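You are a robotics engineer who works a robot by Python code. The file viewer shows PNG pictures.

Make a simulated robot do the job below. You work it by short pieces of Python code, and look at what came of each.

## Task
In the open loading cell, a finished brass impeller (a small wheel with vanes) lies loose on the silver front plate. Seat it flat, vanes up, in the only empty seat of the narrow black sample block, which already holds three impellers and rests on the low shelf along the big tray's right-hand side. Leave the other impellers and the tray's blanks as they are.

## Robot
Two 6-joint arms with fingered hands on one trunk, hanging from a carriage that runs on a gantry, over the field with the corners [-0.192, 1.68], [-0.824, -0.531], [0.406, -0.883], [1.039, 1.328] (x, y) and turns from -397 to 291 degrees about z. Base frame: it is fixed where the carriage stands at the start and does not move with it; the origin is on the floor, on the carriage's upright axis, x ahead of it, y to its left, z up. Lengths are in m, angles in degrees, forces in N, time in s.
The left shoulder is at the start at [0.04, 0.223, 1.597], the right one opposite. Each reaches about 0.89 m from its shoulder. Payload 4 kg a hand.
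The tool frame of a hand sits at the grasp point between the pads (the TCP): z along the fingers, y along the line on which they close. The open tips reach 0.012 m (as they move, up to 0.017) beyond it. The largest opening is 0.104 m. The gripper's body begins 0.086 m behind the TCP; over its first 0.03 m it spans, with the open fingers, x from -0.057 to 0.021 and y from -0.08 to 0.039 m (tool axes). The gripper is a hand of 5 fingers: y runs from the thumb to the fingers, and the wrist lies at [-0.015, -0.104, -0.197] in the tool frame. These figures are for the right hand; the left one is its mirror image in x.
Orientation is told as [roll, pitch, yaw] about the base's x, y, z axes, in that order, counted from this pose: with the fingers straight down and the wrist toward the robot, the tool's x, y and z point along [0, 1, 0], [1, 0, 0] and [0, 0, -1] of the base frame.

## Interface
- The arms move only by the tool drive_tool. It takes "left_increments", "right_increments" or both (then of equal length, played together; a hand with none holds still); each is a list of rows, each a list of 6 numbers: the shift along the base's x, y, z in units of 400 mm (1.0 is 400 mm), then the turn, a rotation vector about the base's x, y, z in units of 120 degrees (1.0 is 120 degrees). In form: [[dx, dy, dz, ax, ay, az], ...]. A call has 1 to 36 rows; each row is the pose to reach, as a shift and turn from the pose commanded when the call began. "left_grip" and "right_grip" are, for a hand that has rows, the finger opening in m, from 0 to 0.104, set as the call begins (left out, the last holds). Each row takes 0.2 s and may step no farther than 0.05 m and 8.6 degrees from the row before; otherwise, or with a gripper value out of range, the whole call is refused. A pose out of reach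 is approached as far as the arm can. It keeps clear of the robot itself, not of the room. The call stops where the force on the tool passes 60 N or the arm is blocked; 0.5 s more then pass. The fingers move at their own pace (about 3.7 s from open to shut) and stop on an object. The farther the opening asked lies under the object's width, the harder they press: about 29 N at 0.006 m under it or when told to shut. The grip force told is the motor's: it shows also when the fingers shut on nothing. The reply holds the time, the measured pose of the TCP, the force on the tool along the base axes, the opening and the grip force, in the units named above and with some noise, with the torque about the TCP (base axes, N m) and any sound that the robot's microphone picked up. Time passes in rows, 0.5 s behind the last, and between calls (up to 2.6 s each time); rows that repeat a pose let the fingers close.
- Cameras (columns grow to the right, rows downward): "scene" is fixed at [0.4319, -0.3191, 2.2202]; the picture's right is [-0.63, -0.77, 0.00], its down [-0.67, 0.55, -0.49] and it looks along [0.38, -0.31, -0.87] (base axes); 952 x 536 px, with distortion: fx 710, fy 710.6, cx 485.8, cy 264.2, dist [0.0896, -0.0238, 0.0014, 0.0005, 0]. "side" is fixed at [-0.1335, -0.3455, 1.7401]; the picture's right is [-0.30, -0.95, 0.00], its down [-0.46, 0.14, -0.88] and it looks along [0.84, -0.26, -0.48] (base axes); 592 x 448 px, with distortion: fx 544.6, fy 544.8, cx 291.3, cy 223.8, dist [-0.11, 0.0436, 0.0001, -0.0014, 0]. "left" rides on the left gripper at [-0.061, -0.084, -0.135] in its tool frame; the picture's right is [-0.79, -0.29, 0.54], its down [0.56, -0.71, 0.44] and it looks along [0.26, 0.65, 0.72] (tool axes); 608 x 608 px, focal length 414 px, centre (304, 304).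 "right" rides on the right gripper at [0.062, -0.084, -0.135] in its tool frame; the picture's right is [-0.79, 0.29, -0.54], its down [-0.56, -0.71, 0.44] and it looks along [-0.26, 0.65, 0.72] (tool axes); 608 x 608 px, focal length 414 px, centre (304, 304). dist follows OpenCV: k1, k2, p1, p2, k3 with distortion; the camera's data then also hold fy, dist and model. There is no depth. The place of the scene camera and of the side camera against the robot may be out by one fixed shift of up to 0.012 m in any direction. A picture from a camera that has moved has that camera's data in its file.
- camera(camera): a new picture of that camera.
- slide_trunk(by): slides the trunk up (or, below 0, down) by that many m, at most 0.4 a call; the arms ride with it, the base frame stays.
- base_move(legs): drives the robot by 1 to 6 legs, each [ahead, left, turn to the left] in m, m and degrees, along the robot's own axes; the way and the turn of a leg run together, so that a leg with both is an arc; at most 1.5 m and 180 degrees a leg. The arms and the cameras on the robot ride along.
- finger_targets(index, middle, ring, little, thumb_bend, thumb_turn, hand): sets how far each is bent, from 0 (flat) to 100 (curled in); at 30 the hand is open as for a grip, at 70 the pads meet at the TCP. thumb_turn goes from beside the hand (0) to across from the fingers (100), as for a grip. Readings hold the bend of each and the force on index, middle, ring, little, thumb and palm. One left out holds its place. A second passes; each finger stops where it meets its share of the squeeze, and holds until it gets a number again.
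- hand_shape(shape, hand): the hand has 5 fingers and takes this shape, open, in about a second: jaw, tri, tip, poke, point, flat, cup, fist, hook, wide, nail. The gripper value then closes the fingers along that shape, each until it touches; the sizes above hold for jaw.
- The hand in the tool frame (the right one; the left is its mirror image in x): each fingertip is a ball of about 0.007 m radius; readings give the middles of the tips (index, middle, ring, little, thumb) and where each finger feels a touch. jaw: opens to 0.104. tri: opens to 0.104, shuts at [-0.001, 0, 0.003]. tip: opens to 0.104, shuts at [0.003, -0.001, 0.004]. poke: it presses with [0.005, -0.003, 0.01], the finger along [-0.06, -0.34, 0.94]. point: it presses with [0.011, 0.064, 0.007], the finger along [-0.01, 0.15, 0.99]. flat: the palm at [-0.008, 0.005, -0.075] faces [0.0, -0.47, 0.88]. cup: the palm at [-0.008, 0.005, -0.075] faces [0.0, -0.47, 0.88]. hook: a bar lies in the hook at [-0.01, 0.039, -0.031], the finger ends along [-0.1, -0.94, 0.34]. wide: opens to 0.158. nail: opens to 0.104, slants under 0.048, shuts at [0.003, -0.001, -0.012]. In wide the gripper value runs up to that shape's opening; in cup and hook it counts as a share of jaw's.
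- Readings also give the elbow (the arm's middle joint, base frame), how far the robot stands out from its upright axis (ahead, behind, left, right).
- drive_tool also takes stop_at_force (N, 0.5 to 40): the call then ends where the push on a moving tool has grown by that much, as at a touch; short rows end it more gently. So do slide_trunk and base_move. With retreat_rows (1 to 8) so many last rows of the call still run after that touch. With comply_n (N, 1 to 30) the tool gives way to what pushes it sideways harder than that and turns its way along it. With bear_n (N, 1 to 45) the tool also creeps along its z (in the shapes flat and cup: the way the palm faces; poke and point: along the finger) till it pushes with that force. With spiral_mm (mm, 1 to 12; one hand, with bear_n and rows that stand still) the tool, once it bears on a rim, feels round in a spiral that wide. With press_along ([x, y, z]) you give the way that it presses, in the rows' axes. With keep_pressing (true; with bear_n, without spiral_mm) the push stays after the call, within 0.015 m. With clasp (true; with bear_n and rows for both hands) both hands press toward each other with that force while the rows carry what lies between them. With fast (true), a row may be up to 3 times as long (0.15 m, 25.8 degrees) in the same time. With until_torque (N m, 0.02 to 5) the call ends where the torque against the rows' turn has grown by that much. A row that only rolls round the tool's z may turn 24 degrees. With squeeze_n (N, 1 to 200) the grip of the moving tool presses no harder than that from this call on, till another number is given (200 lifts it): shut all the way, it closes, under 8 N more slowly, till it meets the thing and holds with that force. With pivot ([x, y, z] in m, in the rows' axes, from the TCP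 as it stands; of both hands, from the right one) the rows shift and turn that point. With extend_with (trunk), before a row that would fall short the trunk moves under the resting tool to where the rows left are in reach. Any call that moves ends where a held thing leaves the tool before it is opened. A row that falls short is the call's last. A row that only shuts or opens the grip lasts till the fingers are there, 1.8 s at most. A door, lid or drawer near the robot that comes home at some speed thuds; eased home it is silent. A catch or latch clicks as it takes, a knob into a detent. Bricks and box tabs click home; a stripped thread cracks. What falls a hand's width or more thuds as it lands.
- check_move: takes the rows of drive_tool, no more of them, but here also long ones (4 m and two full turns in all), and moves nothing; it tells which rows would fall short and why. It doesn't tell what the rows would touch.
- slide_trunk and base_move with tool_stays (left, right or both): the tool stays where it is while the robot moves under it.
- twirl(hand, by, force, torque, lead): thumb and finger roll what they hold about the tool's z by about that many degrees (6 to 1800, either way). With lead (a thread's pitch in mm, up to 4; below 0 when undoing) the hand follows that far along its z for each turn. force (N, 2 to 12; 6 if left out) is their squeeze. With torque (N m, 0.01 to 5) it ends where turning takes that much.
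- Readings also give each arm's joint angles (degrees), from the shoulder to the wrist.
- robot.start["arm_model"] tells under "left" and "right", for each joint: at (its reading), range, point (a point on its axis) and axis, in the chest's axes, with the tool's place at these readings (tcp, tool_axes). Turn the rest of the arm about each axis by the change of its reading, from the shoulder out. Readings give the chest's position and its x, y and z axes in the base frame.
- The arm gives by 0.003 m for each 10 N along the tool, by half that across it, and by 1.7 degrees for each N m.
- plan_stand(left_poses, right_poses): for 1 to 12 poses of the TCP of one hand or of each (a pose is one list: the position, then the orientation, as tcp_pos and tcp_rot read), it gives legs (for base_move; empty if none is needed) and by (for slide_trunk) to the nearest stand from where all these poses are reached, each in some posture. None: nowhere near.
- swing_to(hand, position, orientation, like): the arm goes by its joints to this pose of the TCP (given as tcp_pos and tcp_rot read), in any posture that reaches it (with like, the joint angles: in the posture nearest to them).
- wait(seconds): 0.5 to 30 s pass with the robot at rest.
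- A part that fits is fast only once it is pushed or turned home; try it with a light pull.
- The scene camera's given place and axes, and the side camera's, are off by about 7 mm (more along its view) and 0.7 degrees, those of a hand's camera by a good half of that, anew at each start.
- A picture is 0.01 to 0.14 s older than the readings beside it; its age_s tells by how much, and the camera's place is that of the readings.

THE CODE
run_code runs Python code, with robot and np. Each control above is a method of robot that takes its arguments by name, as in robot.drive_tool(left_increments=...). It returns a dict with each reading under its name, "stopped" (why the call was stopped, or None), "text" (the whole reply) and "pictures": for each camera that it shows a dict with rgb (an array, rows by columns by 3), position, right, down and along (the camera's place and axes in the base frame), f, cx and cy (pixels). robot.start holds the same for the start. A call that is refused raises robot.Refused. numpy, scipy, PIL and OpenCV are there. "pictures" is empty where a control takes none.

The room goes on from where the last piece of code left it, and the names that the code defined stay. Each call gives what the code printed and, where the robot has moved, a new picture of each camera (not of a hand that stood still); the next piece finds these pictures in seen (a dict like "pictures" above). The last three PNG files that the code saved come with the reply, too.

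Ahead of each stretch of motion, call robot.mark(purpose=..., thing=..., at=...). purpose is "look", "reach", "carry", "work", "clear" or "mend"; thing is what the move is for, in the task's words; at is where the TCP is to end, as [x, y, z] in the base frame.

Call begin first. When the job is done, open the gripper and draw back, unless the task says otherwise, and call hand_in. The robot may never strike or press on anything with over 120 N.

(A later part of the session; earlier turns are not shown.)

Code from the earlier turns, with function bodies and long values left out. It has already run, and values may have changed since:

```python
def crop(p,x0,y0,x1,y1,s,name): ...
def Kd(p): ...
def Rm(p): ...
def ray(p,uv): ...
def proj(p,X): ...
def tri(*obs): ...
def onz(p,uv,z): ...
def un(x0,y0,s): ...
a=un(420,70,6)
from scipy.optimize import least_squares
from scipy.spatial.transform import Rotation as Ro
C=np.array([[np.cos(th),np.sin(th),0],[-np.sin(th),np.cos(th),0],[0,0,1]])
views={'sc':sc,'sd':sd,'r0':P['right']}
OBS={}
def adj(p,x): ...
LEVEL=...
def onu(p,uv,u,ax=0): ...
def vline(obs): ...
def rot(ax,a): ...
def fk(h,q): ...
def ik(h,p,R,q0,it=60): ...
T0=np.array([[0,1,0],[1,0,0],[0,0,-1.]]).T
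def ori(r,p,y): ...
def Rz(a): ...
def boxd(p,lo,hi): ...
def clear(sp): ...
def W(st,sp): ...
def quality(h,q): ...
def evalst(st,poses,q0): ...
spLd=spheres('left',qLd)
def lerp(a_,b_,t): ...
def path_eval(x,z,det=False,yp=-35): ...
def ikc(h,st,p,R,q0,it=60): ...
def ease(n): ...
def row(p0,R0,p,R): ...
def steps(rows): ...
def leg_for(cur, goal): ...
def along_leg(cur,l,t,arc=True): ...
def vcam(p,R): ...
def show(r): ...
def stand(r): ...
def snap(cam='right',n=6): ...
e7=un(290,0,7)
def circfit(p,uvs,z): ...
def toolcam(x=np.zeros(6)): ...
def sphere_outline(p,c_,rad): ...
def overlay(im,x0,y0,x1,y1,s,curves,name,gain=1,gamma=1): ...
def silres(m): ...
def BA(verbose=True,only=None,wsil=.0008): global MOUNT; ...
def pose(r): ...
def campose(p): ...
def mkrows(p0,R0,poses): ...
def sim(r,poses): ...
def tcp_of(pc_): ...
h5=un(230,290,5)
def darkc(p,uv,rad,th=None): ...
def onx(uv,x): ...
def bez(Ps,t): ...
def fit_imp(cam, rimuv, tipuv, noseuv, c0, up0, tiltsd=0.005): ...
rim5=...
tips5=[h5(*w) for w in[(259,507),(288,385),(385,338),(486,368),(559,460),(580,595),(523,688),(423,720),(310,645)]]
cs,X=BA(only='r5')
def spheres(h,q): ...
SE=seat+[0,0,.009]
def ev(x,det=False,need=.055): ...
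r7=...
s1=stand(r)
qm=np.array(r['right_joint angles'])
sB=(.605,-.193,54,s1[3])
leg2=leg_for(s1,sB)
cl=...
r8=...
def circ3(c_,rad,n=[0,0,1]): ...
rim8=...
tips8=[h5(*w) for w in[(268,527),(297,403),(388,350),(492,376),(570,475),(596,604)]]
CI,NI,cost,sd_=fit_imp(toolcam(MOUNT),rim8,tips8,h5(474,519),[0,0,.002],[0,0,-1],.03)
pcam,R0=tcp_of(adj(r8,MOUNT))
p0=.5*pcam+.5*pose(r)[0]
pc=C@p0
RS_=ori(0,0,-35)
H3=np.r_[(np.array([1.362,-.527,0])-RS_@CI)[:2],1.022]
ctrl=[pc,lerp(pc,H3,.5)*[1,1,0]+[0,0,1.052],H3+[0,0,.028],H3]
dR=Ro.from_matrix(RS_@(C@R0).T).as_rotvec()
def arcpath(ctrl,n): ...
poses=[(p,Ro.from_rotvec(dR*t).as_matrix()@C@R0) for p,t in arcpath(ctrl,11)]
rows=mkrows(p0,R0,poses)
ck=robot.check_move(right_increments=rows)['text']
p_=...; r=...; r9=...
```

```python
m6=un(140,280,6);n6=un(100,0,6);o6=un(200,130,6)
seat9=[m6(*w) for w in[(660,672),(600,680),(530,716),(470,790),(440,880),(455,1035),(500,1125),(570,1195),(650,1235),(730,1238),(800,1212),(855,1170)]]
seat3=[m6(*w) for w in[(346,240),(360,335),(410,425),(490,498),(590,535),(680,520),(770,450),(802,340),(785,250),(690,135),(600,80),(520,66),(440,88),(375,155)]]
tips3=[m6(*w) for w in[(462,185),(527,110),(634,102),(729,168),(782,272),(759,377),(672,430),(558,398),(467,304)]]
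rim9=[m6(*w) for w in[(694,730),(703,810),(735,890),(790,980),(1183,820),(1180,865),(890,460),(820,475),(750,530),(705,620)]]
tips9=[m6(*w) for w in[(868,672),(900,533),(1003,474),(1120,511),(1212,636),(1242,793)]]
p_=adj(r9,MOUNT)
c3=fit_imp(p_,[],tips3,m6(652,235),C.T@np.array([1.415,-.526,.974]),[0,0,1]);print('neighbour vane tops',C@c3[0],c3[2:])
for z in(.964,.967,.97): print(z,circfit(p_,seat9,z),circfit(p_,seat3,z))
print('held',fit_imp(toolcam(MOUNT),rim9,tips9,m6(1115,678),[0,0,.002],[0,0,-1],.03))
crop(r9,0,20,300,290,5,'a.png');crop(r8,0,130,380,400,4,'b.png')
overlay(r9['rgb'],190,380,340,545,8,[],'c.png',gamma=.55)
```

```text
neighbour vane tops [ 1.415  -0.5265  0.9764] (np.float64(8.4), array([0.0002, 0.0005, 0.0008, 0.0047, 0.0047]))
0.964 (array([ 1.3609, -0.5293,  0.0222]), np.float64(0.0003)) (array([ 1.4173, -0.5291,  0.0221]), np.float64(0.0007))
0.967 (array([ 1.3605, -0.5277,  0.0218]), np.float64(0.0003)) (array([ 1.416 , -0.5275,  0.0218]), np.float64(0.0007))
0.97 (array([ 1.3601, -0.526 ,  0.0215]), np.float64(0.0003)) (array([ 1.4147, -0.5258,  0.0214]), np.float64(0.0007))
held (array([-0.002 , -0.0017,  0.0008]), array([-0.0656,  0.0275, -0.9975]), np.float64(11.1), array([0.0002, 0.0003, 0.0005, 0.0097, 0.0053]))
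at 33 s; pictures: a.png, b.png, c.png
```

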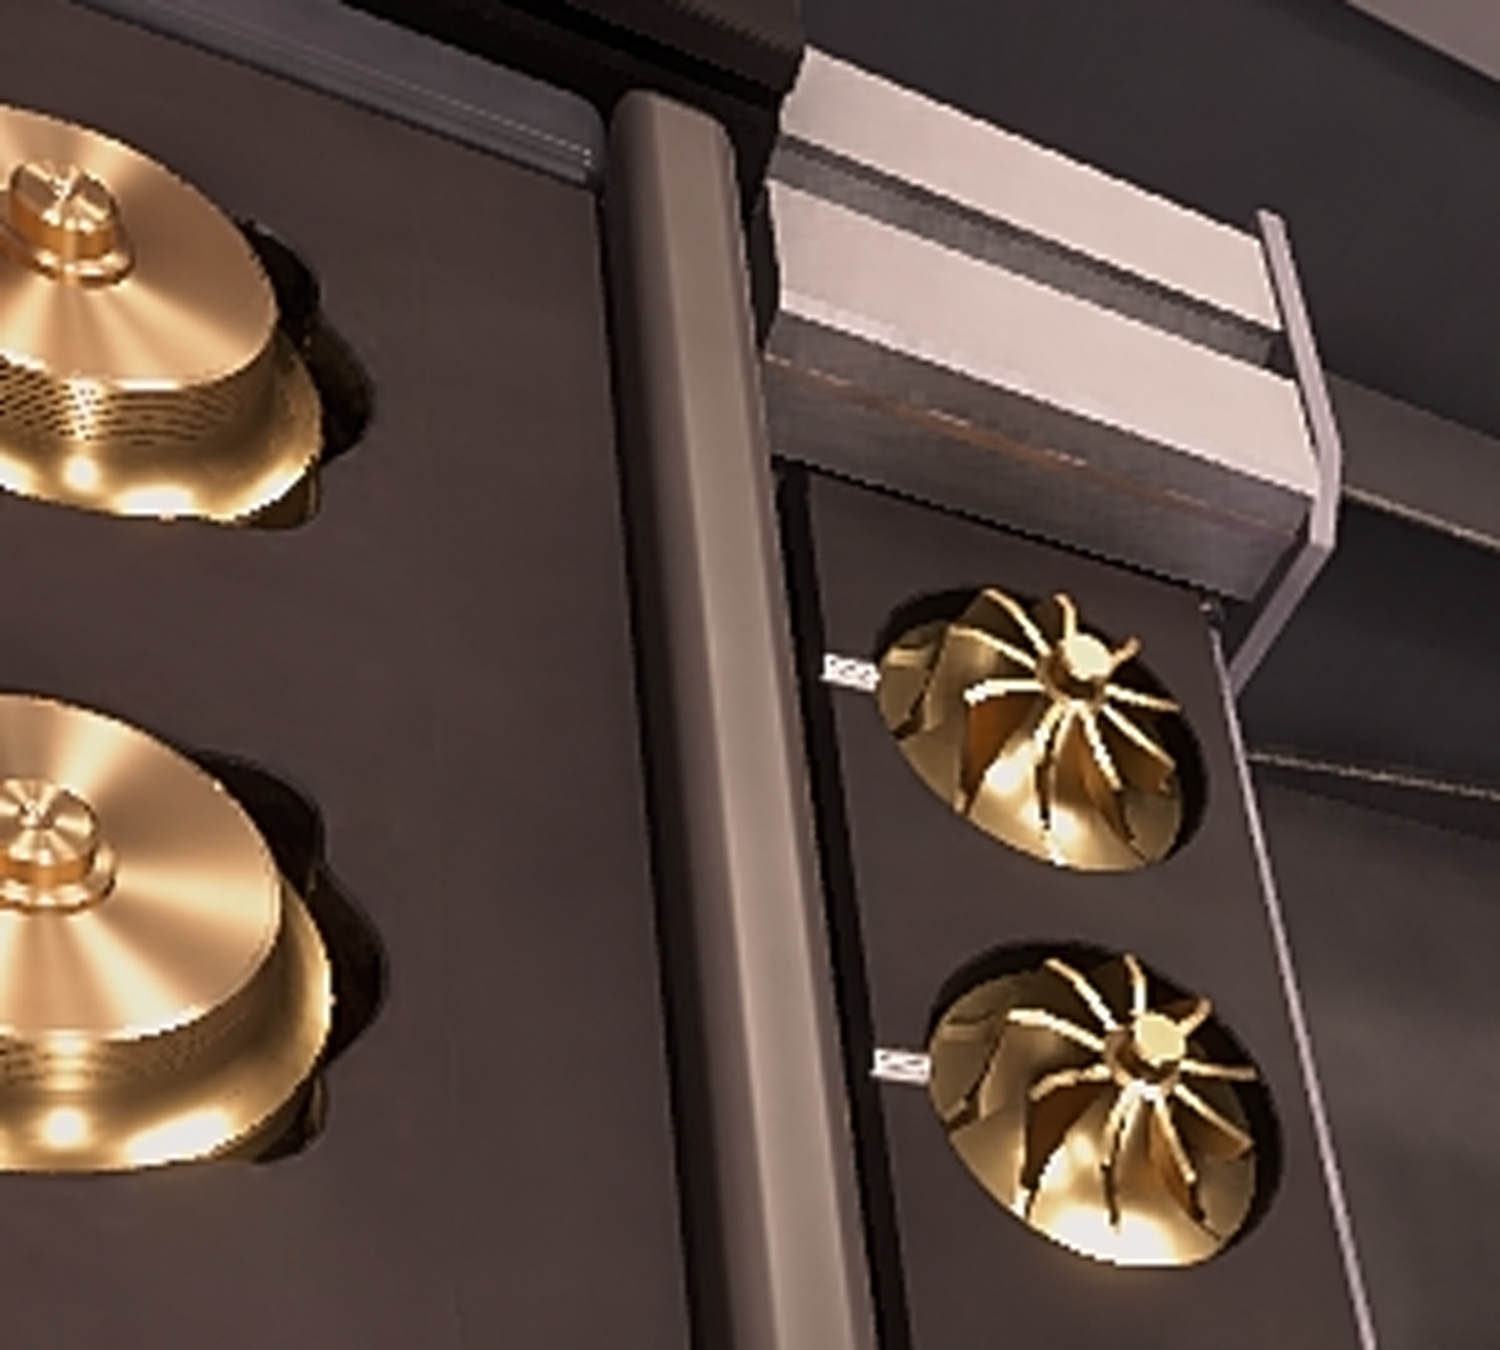

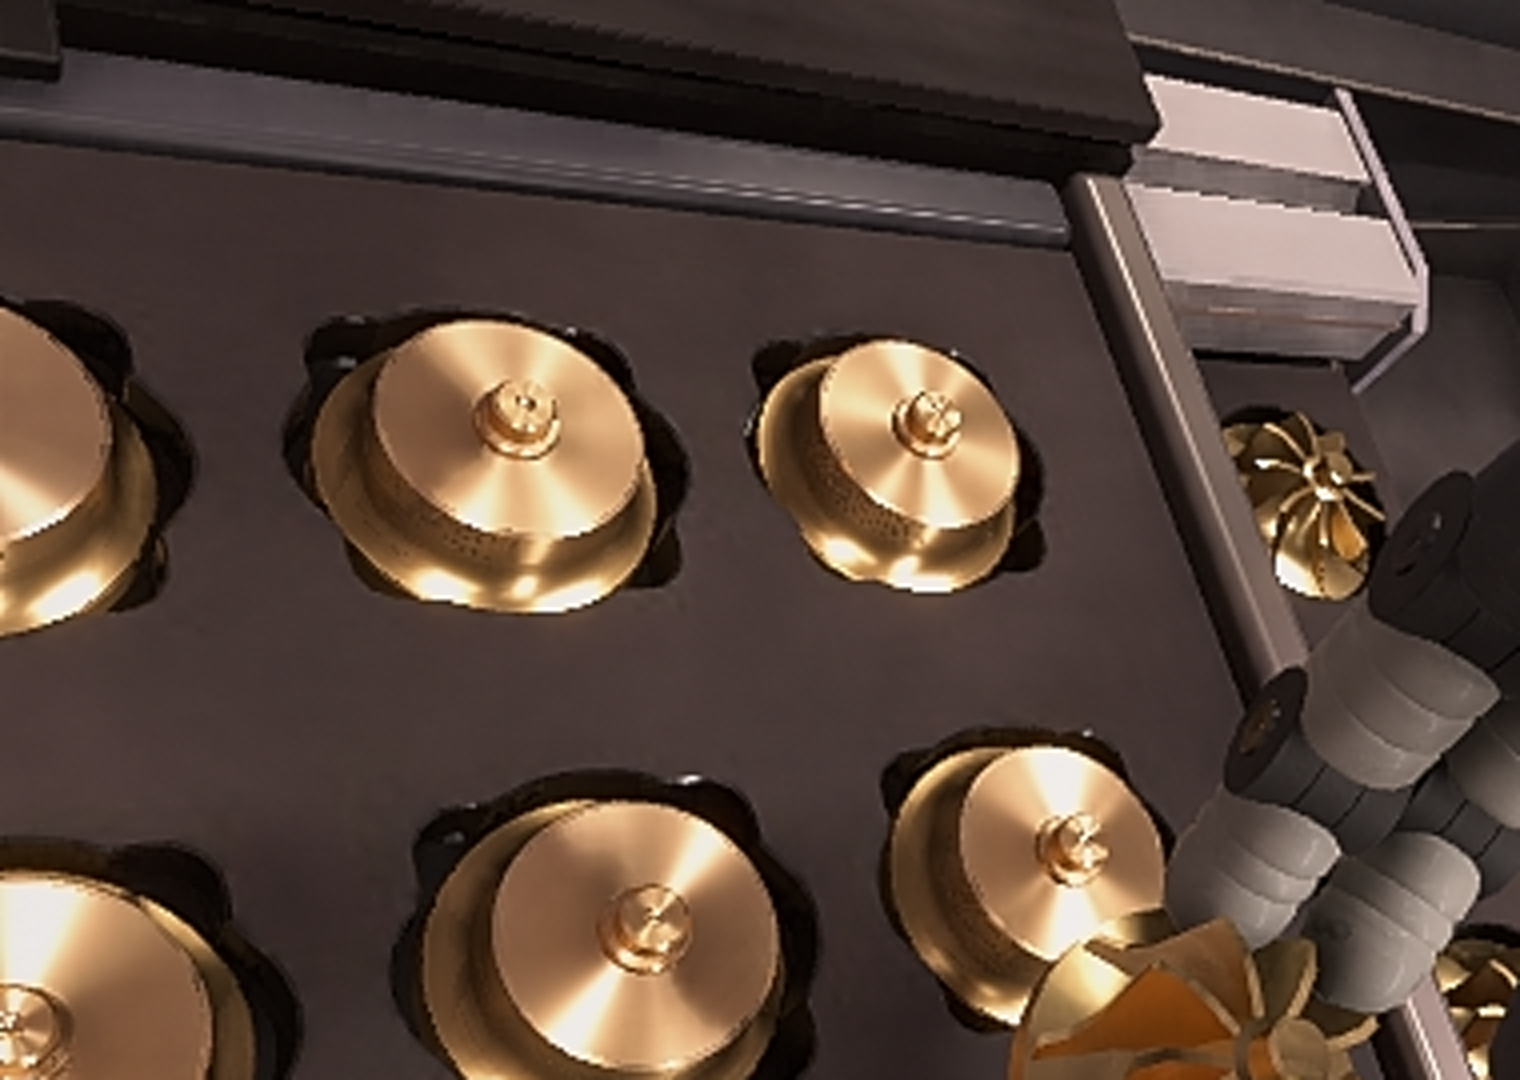

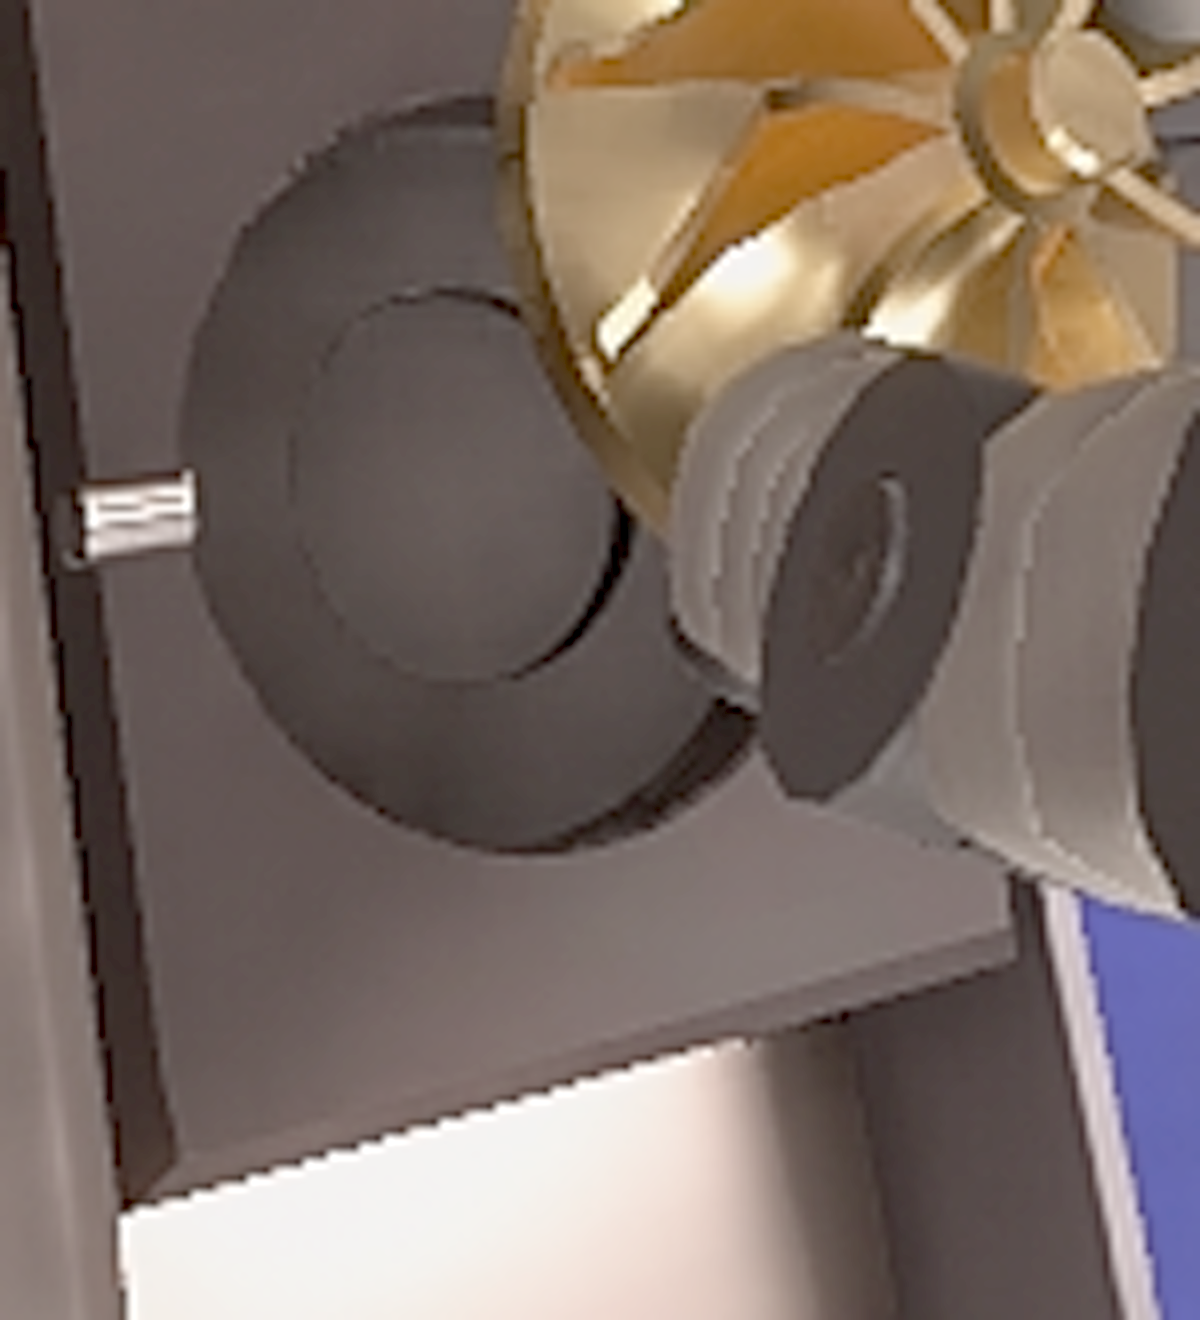

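```python
q5=un(0,20,5);u8=un(190,380,8)
views.update(r7=r7,r8=r8,r9=r9)
OBS['shelfcorner']['r7']=n6(1188,1064);OBS['shelfc2']['r7']=n6(1030,1047);OBS['hole2']['r7']=darkc(r7,(281,575),19)
OBS['lipback'].update(r8=o6(811,134),r9=q5(1268,213))
OBS['n1']={'r8':o6(806,697),'r9':q5(1090,656),'sc':a(231,268)}
OBS['n3']={'r7':n6(667,22),'r9':m6(652,235),'r1':e7(336,346),'sc':a(341,490)}
OBS['b8']={'r8':o6(210,615),'r9':q5(65,195)};OBS['b7']={'r8':o6(427,1260),'r9':q5(42,820)}
OBS['prof']={'r8':o6(921,458),'r9':q5(1315,497)};OBS['prof2']={'r8':o6(849,275),'r9':q5(1281,329)}
OBS['lipend']={'r7':n6(793,86),'r9':m6(866,118),'r1':e7(406,402)}
OBS['blockc']={'r7':n6(978,604),'r9':u8(1017,955)}
for k,uv in(('dot4',m6(404,986)),('dot3',m6(314,288)),('dot2',q5(901,1065)),('dot1',q5(850,671))): OBS[k]['r9']=uv
LEVEL+=[['n1','n3'],['b7','b8']]
cs,X=BA(only='r9')
seat7=[n6(*w) for w in[(640,258),(700,262),(770,297),(835,352),(875,405),(884,450),(865,487),(820,497),(760,482)]]
p_=cs['r9']
for z in(.966,.968,.97): print(z,circfit(p_,seat9,z),circfit(cs['r7'],seat7,z))
c3=fit_imp(p_,[],tips3,m6(652,235),C.T@np.array([1.415,-.526,.974]),[0,0,1]);print('neighbour vane tops',C@c3[0])
pt,Rt=tcp_of(p_);print('tcp',C@pt,Ro.from_matrix(C@Rt@T0.T).as_euler('xyz',degrees=True))
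print('rail near edge',[C@onz(p_,m6(*w),.995) for w in[(215,50),(325,950)]],C@onz(cs['r8'],o6(630,630),.995))
```

```text
53.91632184086729 [[-0.0064 -0.0058  0.0061  0.0074  0.0137  0.0043]
 [-0.0053 -0.0035 -0.0084  0.004   0.0016 -0.0004]
 [-0.0051  0.0001  0.0089  0.0072 -0.0035 -0.0045]
 [ 0.0001 -0.      0.     -0.0001 -0.0007 -0.0004]
 [ 0.0001  0.0001 -0.0002 -0.0008 -0.0011  0.0002]
 [ 0.0004  0.      0.0002  0.0001 -0.001   0.0001]
 [-0.0004 -0.0005  0.0001 -0.0003  0.0011 -0.0001]
 [ 0.0002 -0.0006 -0.0002 -0.0009 -0.0003 -0.0006]
 [-0.0005  0.0006  0.0002  0.0008  0.0008  0.0002]
 [-0.0001  0.0002 -0.0002  0.0013  0.0001  0.0001]
 [-0.0002  0.0003 -0.0001  0.0002  0.0004  0.0006]
 [ 0.0002 -0.0002  0.      0.0003 -0.0004 -0.0013]] mount sd [0.0004 0.0004 0.0008 0.0016 0.0018 0.0016] sil [-0.4 -0.2  0.3  0.4 -0.9 -0.3  0.1  0.4  0.7 -0.8 -0.5 -0.3 -0.2 -0.8  0.9  1.3  0.7  0.3  0.   0.1  0.1 -0.  -0.1  0.1  0.1 -0.1 -0.4 -0.3  0.2
  0.4  0.4]
dot4 [ 1.3603 -0.5016  0.9702] [0.0005 0.0009 0.0014] {'sc': [0.2, 0.1], 'sd': [0.0, 0.1], 'r9': [-0.1, -0.1]}
dot3 [ 1.4152 -0.5018  0.9701] [0.0006 0.001  0.0014] {'sc': [0.1, 0.0], 'sd': [-0.1, -0.2], 'r9': [-0.0, 0.0]}
dot2 [ 1.4701 -0.502   0.9701] [0.0009 0.0011 0.0014] {'sc': [0.2, -0.1], 'sd': [0.1, -0.3], 'r9': [-0.2, 0.1]}
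dot1 [ 1.525  -0.502   0.9701] [0.0011 0.0012 0.0014] {'sc': [0.2, -0.1], 'sd': [0.1, -0.3], 'r9': [-0.2, 0.1]}
lipback [ 1.6163 -0.5665  0.9889] [0.0012 0.0016 0.0014] {'sc': [-0.2, 0.2], 'sd': [-0.1, 0.0], 'r8': [-0.3, -0.0], 'r9': [0.5, -0.0]}
n1 [ 1.526  -0.5278  0.9813] [0.0008 0.0012 0.0012] {'r8': [0.1, 0.0], 'r9': [0.2, -0.0], 'sc': [-0.3, 0.1]}
n3 [ 1.4154 -0.5268  0.9814] [0.0006 0.0011 0.0012] {'r7': [0.5, 0.7], 'r9': [-0.2, 0.0], 'r1': [-0.0, -0.5], 'sc': [-0.3, -0.4]}
b8 [ 1.5185 -0.4264  1.0059] [0.0007 0.0009 0.0011] {'r8': [-0.6, 0.7], 'r9': [0.4, -0.4]}
b7 [ 1.4542 -0.427   1.0058] [0.0006 0.0008 0.001 ] {'r8': [0.1, 0.0], 'r9': [-0.1, -0.1]}
prof [ 1.562  -0.5639  0.9859] [0.0011 0.0018 0.0015] {'r8': [0.1, -0.2], 'r9': [-0.1, 0.1]}
prof2 [ 1.592  -0.5637  0.9877] [0.0013 0.0018 0.0015] {'r8': [0.3, -0.4], 'r9': [-0.3, 0.3]}
lipend [ 1.4337 -0.5596  0.9701] [0.0007 0.0014 0.0014] {'r7': [-0.1, -0.1], 'r9': [0.1, 0.0], 'r1': [-0.2, 0.2]}
blockc [ 1.3269 -0.5546  0.9667] [0.0005 0.001  0.0011] {'r7': [-0.2, 0.0], 'r9': [0.1, 0.0]}
0.966 (array([ 1.3608, -0.5282,  0.022 ]), np.float64(0.0003)) (array([ 1.3645, -0.5292,  0.0226]), np.float64(0.0006))
0.968 (array([ 1.3605, -0.5271,  0.0218]), np.float64(0.0003)) (array([ 1.3616, -0.5272,  0.0224]), np.float64(0.0005))
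0.97 (array([ 1.3603, -0.526 ,  0.0215]), np.float64(0.0003)) (array([ 1.3586, -0.5252,  0.0222]), np.float64(0.0005))
neighbour vane tops [ 1.4151 -0.5264  0.9769]
tcp [ 1.3671 -0.525   1.0232] [  0.0037   0.0575 -35.0909]
rail near edge [array([ 1.4228, -0.4865,  0.995 ]), array([ 1.3602, -0.4866,  0.995 ])] [ 1.526  -0.4888  0.995 ]
at 33 s; pictures: none, as the robot has not moved
```

```python
CI,NI,_,_=fit_imp(toolcam(MOUNT),rim9,tips9,m6(1115,678),[0,0,.002],[0,0,-1],.03);print(CI,NI)
SEAT=np.array([1.3605,-.5266,.969]);pc=C@pt;Rc=C@Rt
n_=Rc@NI;dR=np.cross(n_,[0,0,1]);Rg=Ro.from_rotvec(dR).as_matrix()@Rc;RIMT=CI-.0114*NI
G1=SEAT+[0,0,.0055]-Rg@RIMT;print(G1,np.degrees(dR))
poses=[(np.r_[lerp(pc,G1,min(1,t*1.4))[:2],lerp(pc,G1,t)[2]],Ro.from_rotvec(dR*min(1,t*1.4)).as_matrix()@Rc) for t in ease(7)]
sim(r,poses+[(G1-[0,0,.012],Rg)]);rows=mkrows(pt,Rt,poses)
ck=robot.check_move(right_increments=rows+mkrows(pt,Rt,[(G1-[0,0,.013],Rg)]))['text'];print(ck)
if 'short' not in ck:
    robot.mark(purpose='carry',thing='brass impeller, into the empty seat of the sample block',at=[float(v) for v in C.T@(G1-[0,0,.009])])
    r=robot.drive_tool(right_increments=rows,stop_at_force=5);show(r)
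    r10=snap(n=4);p_=adj(r10,MOUNT);print(C@tcp_of(p_)[0])
    overlay(r10['rgb'],170,250,390,490,6,[(proj(p_,X['dot4']),(255,0,0)),(proj(p_,X['dot3']),(255,0,0))],'a.png',gamma=.65)
    crop(r10,100,0,320,260,5,'b.png')
```

```text
[-0.0017 -0.002   0.0004] [-0.0667  0.0275 -0.9974]
[ 1.3631 -0.5263  0.9863] [-4.0676  0.8622  0.    ]
ikerr 0.0002 clear,sv,margin [ 0.0724  0.0284 25.1452] [ -1.  43.   0.  27.   9. -29.  80.]
every row is in reach
right fingertips at the last pose, as now bent (base frame): [[1.18, -0.89, 0.968], [1.167, -0.901, 0.97], [1.143, -0.891, 1.039], [1.129, -0.898, 1.044], [1.151, -0.865, 0.968]]
clock: 35.2
right_tcp_pos: [1.164, -0.8822, 0.9847]
right_tcp_rot: [-4.0, -1.6, -51.1]
right_contact_force: [0.2, -0.7, -1.6]
right_wrist_torque: [-0.01, -0.03, 0.01]
right_width: 0.0236
right_grasp_force: 8.3
right_shape: tri
right_bend: [62.0, 63.0, 100.0, 100.0, 59.0, 100.0]
right_finger forces: [3.6, 5.1, 0.0, 0.0, 7.9, 0.0]
right_fingertips: [[0.0069, 0.017, 0.0042], [-0.0101, 0.0162, 0.0026], [-0.027, -0.0045, -0.0667], [-0.0437, -0.0074, -0.0691], [-0.0001, -0.0213, 0.0031]]
right_touch: [[0.0043, 0.0124, 0.0038], [-0.0075, 0.014, 0.0049], -, -, [0.0001, -0.016, 0.0033]]
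right_joint angles: [-6.6, 44.6, 0.0, 34.8, 11.2, -33.0, 82.1]
right_elbow: [0.8486, -0.6868, 1.3501]
right joints allow a turn about the tool's z of: [20.0, -20.0]
trunk travel left (down, up): [-0.77, 0.03]
robot x, y, heading: [0.5297, -0.3496, 38.4]
stands out: [0.255, 0.143, 0.477, 0.869]
chest position: [0.5286, -0.3484, 1.5958]
chest axes: [[0.7834, 0.6215, 0.0002], [-0.6215, 0.7834, 0.0002], [0.0, -0.0003, 1.0]]
stopped None cell [ 1.3618 -0.5279  0.9847] -35.13
pos sd [0. 0. 0.] ['stopped', 'text', 'taken', 'pictures']
[ 1.3624 -0.5273  0.9841]
at 35 s; pictures: scene, right, side, a.png, b.png
```

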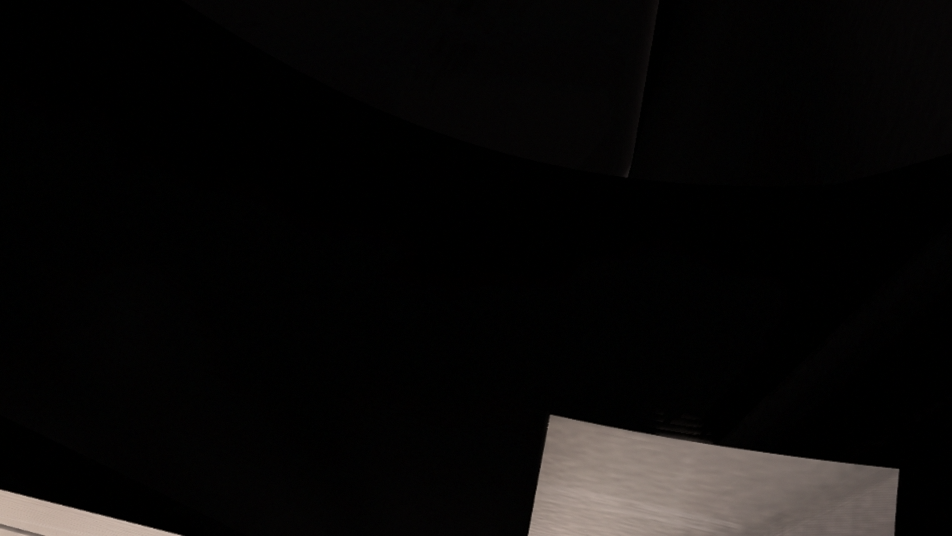

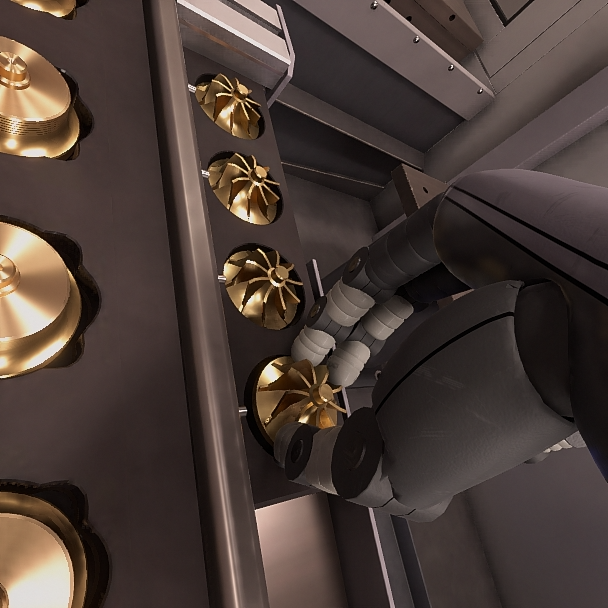

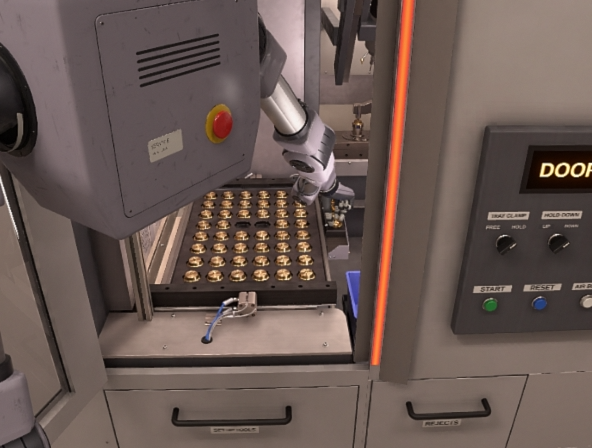

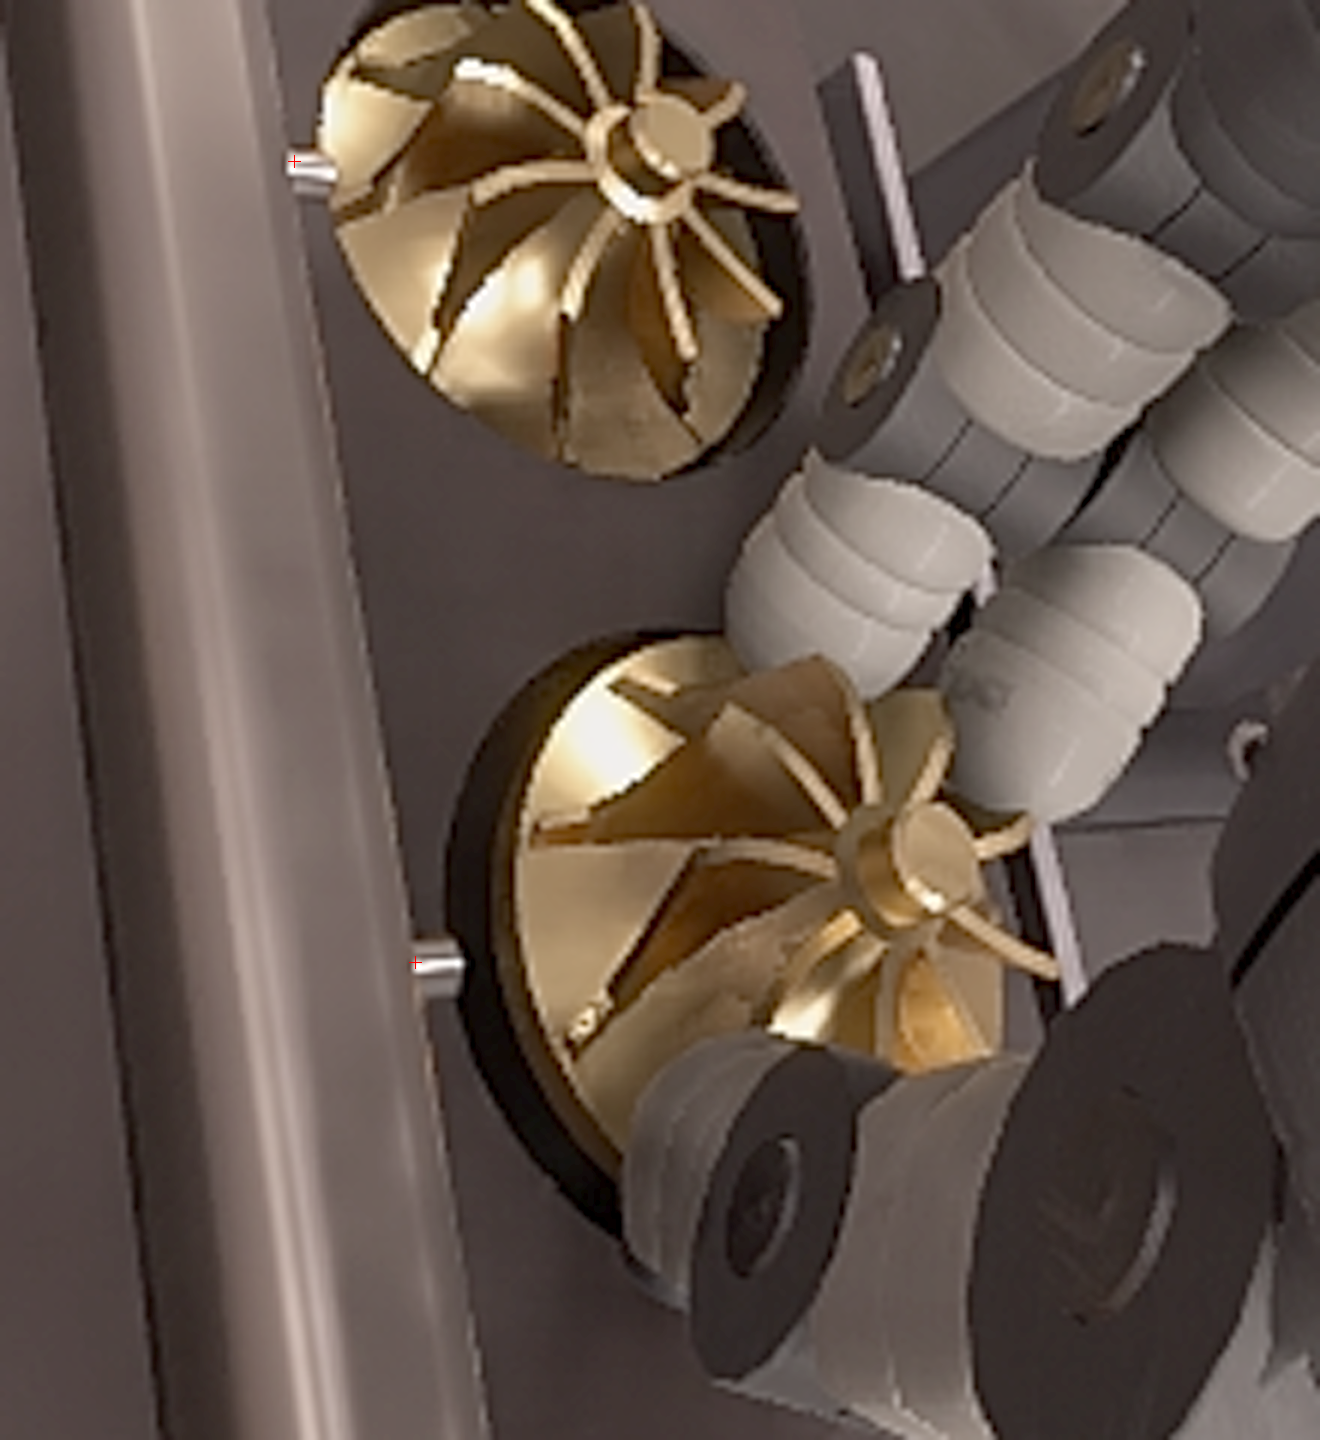

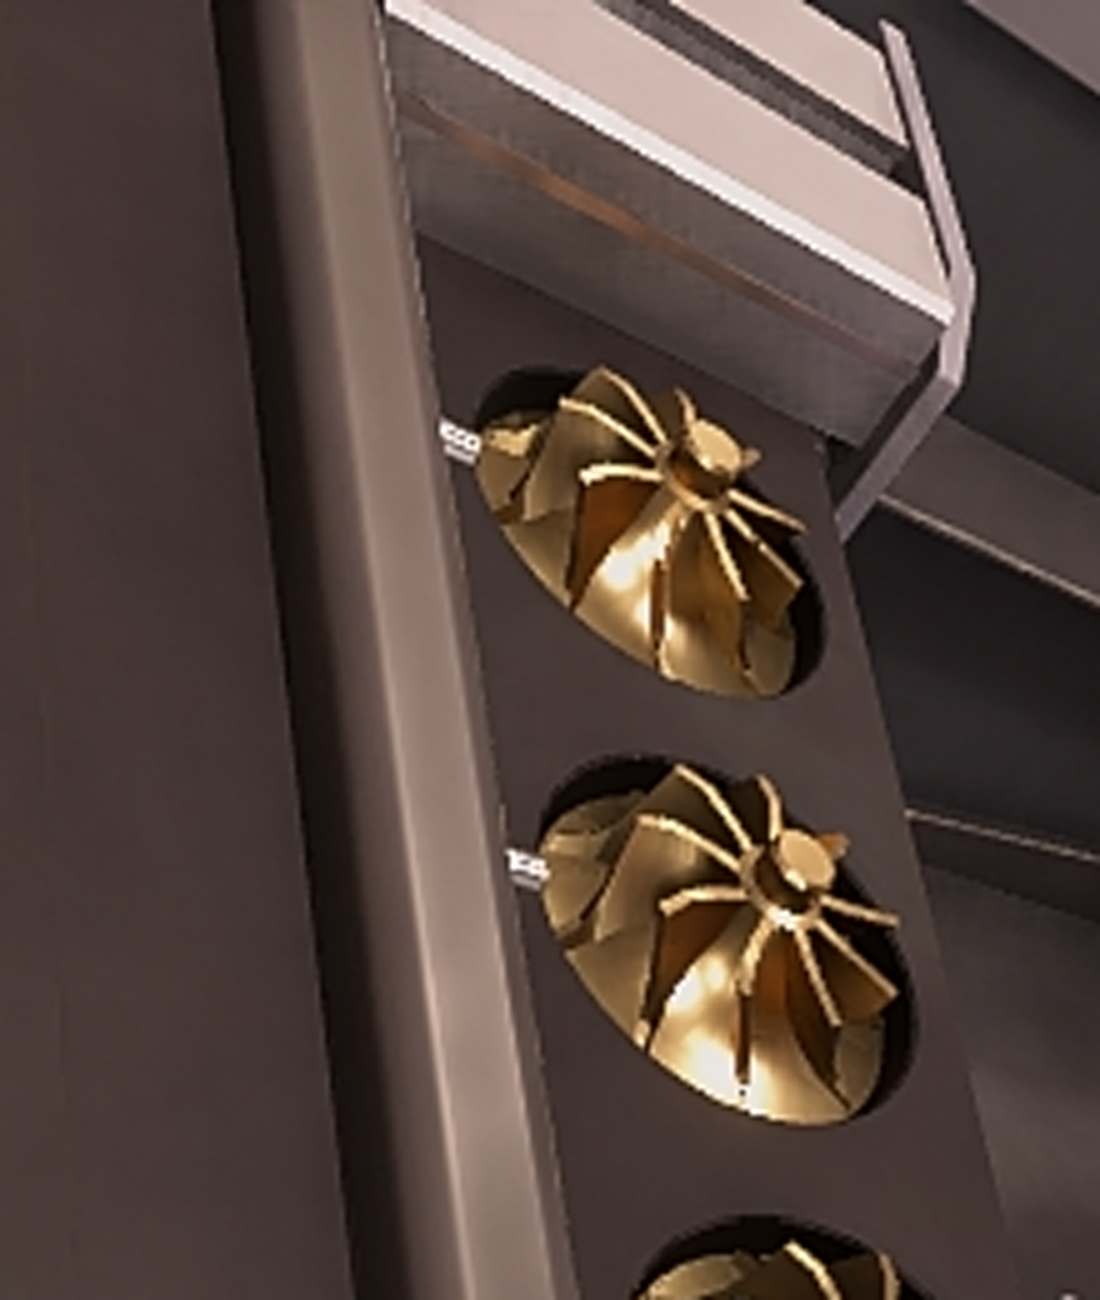

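```python
v6=un(170,250,6);w5=un(100,0,5);views['r10']=r10
OBS['n2']={'r9':q5(1160,1038),'sc':a(284,378)}
for k,uv in dict(n3=v6(674,135),n2=w5(807,858),n1=w5(716,446),lipend=v6(864,56),lipback=w5(891,25),prof=w5(950,324),prof2=w5(906,148)).items(): OBS[k]['r10']=uv
for i,uv in {0:(455,68),3:(743,85),4:(799,206),5:(780,315),6:(690,360),7:(570,315),8:(473,197)}.items(): OBS['t%d'%i]={'r9':tips3[i],'r10':v6(*uv)}
cs,X=BA(only='r10');p_=cs['r10']
seat10=[v6(*w) for w in[(680,628),(610,635),(530,680),(470,765),(445,880),(470,1035),(520,1135),(600,1222)]]
rim10=[v6(*w) for w in[(514,900),(522,980),(555,1070),(610,1160),(1003,1000),(1000,1045),(710,638),(640,653),(570,710),(527,800)]]
tips10=[v6(*w) for w in[(694,850),(727,707),(828,655),(942,692),(1032,817),(1062,973)]]
for z in(.968,.969,.97,.971):
    Q=np.array([C@onz(p_,uv,z) for uv in seat10])[:,:2];f9=circfit(cs['r9'],seat9,z)[0]
    print(z,f9,least_squares(lambda x:np.linalg.norm(Q-x,axis=1)-f9[2],f9[:2]).x,circfit(p_,seat10,z))
h_=fit_imp(p_,rim10,tips10,v6(936,854),C.T@np.array([1.36,-.527,.984]),[0,0,1],.05);print('held tops',C@h_[0],'rim',C@(h_[0]-.0114*h_[1]),C@h_[1],h_[2:])
pt,Rt=tcp_of(p_);print(C@pt)
print('tips',[(C@(pt+Rt@np.array(f_))) for f_ in np.array(r['right_fingertips'])[[0,1,4]]])
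```

```text
56.53959656463074 [[-0.0065 -0.0061  0.0064  0.0076  0.0136  0.0043]
 [-0.0053 -0.0038 -0.0082  0.0044  0.0016 -0.0005]
 [-0.0051  0.      0.0091  0.0076 -0.0034 -0.0045]
 [ 0.0001 -0.      0.     -0.0002 -0.0007 -0.0004]
 [ 0.0001  0.0001 -0.0002 -0.0008 -0.0011  0.0003]
 [ 0.0004  0.      0.0002  0.     -0.0009  0.0001]
 [-0.0004 -0.0005  0.     -0.0003  0.0011 -0.0001]
 [ 0.0002 -0.0006 -0.0002 -0.0008 -0.0002 -0.0006]
 [-0.0005  0.0007  0.0002  0.0008  0.0008  0.0003]
 [-0.0001  0.0003 -0.0001  0.0016  0.0001  0.0002]
 [-0.0003  0.0003 -0.0001  0.0005  0.0007  0.0007]
 [ 0.0001 -0.0001  0.0001  0.0009 -0.0003 -0.0012]
 [ 0.0001 -0.0002 -0.0001 -0.001  -0.0005 -0.0004]] mount sd [0.0004 0.0004 0.0008 0.0015 0.0017 0.0016] sil [-0.5 -0.2  0.3  0.5 -0.9 -0.3  0.1  0.4  0.7 -0.8 -0.5 -0.2 -0.2 -0.8  0.8  1.2  0.7  0.3  0.   0.1  0.1 -0.  -0.1  0.1  0.1 -0.1 -0.4 -0.2  0.2
  0.4  0.4]
lipback [ 1.6165 -0.5668  0.9881] [0.0011 0.0014 0.0012] {'sc': [-0.2, 0.2], 'sd': [-0.1, 0.1], 'r8': [-0.4, 0.0], 'r9': [0.3, -0.0], 'r10': [0.2, -0.0]}
n1 [ 1.526  -0.5279  0.9807] [0.0008 0.0011 0.0011] {'r8': [0.0, 0.1], 'r9': [-0.0, -0.1], 'sc': [-0.4, 0.2], 'r10': [0.3, -0.1]}
n3 [ 1.4154 -0.527   0.9809] [0.0005 0.001  0.0011] {'r7': [0.4, 0.7], 'r9': [-0.3, -0.1], 'r1': [-0.0, -0.4], 'sc': [-0.3, -0.4], 'r10': [0.0, 0.1]}
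prof [ 1.5622 -0.5645  0.9853] [0.001  0.0015 0.0012] {'r8': [0.4, -0.2], 'r9': [0.2, 0.2], 'r10': [-0.4, -0.0]}
prof2 [ 1.5926 -0.5644  0.9867] [0.0012 0.0016 0.0013] {'r8': [0.2, -0.3], 'r9': [-0.2, 0.5], 'r10': [0.0, -0.2]}
lipend [ 1.4336 -0.5598  0.9696] [0.0006 0.0013 0.0013] {'r7': [-0.2, -0.1], 'r9': [0.0, -0.1], 'r1': [-0.2, 0.2], 'r10': [0.1, 0.1]}
n2 [ 1.4702 -0.5273  0.9813] [0.0011 0.0016 0.0017] {'r9': [0.0, 0.1], 'sc': [-0.1, -0.2], 'r10': [-0.0, 0.1]}
t0 [ 1.4229 -0.5143  0.9737] [0.0009 0.0017 0.0022] {'r9': [-0.1, -0.1], 'r10': [0.1, 0.1]}
t3 [ 1.4242 -0.5391  0.9761] [0.0008 0.002  0.0021] {'r9': [0.2, 0.2], 'r10': [-0.1, -0.2]}
t4 [ 1.4147 -0.5432  0.9748] [0.0007 0.002  0.0022] {'r9': [0.1, 0.2], 'r10': [-0.1, -0.2]}
t5 [ 1.4047 -0.5384  0.9752] [0.0006 0.0019 0.0022] {'r9': [0.0, 0.0], 'r10': [-0.0, -0.0]}
t6 [ 1.4003 -0.5289  0.9752] [0.0006 0.0018 0.0022] {'r9': [-0.1, -0.2], 'r10': [0.1, 0.2]}
t7 [ 1.4032 -0.5192  0.9749] [0.0007 0.0017 0.0022] {'r9': [0.1, 0.1], 'r10': [-0.0, -0.1]}
t8 [ 1.4108 -0.5118  0.9765] [0.0008 0.0016 0.0022] {'r9': [0.1, 0.1], 'r10': [-0.0, -0.1]}
0.968 [ 1.3603 -0.5271  0.0218] [ 1.3609 -0.5275] (array([ 1.3609, -0.5275,  0.0218]), np.float64(0.0001))
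0.969 [ 1.3602 -0.5265  0.0216] [ 1.3607 -0.5267] (array([ 1.3607, -0.5267,  0.0216]), np.float64(0.0001))
0.97 [ 1.3601 -0.526   0.0215] [ 1.3605 -0.526 ] (array([ 1.3605, -0.5259,  0.0215]), np.float64(0.0001))
0.971 [ 1.36   -0.5254  0.0214] [ 1.3603 -0.5253] (array([ 1.3603, -0.5252,  0.0213]), np.float64(0.0001))
held tops [ 1.36   -0.5276  0.9845] rim [ 1.3599 -0.5275  0.9731] [ 0.0098 -0.0129  0.9999] (np.float64(15.2), array([0.0001, 0.0004, 0.0005, 0.0086, 0.0071]))
[ 1.3626 -0.5274  0.9844]
tips [array([ 1.3804, -0.5318,  0.9802]), array([ 1.3701, -0.5451,  0.983 ]), array([ 1.3451, -0.5155,  0.9808])]
at 35 s; pictures: none, as the robot has not moved
```

```python
offs=[[.0008,.0008,-.0005]]+[[.0008,.0008,-z] for z in(.0015,.0028,.004,.005,.006,.007,.008,.009)]
rows=[row(pt,Rt,pt+C.T@np.array(o_),Rt) for o_ in offs]
robot.mark(purpose='carry',thing='brass impeller, into the empty seat of the sample block',at=[float(v) for v in pt+C.T@np.array([.0008,.0008,-.007])])
r=robot.drive_tool(right_increments=rows,stop_at_force=3);show(r)
r11=snap(n=4);p_=adj(r11,MOUNT);print(C@tcp_of(p_)[0])
overlay(r11['rgb'],170,250,390,490,6,[(proj(p_,X['n3']),(255,0,0))],'a.png',gamma=.65)
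```

```text
clock: 37.0
right_tcp_pos: [1.1652, -0.8804, 0.9813]
right_tcp_rot: [-4.0, -1.4, -51.1]
right_contact_force: [-1.1, 0.1, 1.2]
right_wrist_torque: [0.04, 0.03, -0.02]
right_width: 0.023
right_grasp_force: 8.1
right_shape: tri
right_bend: [62.0, 62.0, 100.0, 100.0, 59.0, 100.0]
right_finger forces: [4.2, 4.3, 0.0, 0.0, 9.2, 0.1]
right_fingertips: [[0.0069, 0.017, 0.0042], [-0.0095, 0.0172, 0.0041], [-0.027, -0.0045, -0.0667], [-0.0437, -0.0074, -0.0691], [0.0009, -0.0214, 0.0034]]
right_touch: [[0.0055, 0.0119, 0.0047], [-0.0068, 0.014, 0.006], -, -, [0.0015, -0.0167, 0.0048]]
right_joint angles: [-4.4, 44.0, 0.0, 32.0, 10.5, -31.9, 81.1]
right_elbow: [0.8526, -0.6775, 1.3459]
right joints allow a turn about the tool's z of: [10.0, -20.0]
trunk travel left (down, up): [-0.77, 0.03]
robot x, y, heading: [0.5297, -0.3496, 38.4]
stands out: [0.257, 0.143, 0.477, 0.868]
chest position: [0.5286, -0.3486, 1.5958]
chest axes: [[0.7834, 0.6215, -0.0001], [-0.6215, 0.7834, 0.0], [0.0, 0.0, 1.0]]
stopped in row 6 (right hand): the force on the tool changed by as much as was asked; the commanded pose now lies on the row's line, as far along as the tool got
stopped stopped in row 6 (right hand): the force on the tool changed by as much as was asked; the commanded pose now lies on the row's line, as far along as the tool got cell [ 1.3625 -0.5258  0.9813] -35.13
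pos sd [0. 0. 0.] ['stopped', 'text', 'taken', 'pictures']
[ 1.3627 -0.5273  0.9816]
at 37 s; pictures: scene, right, side, a.png
```

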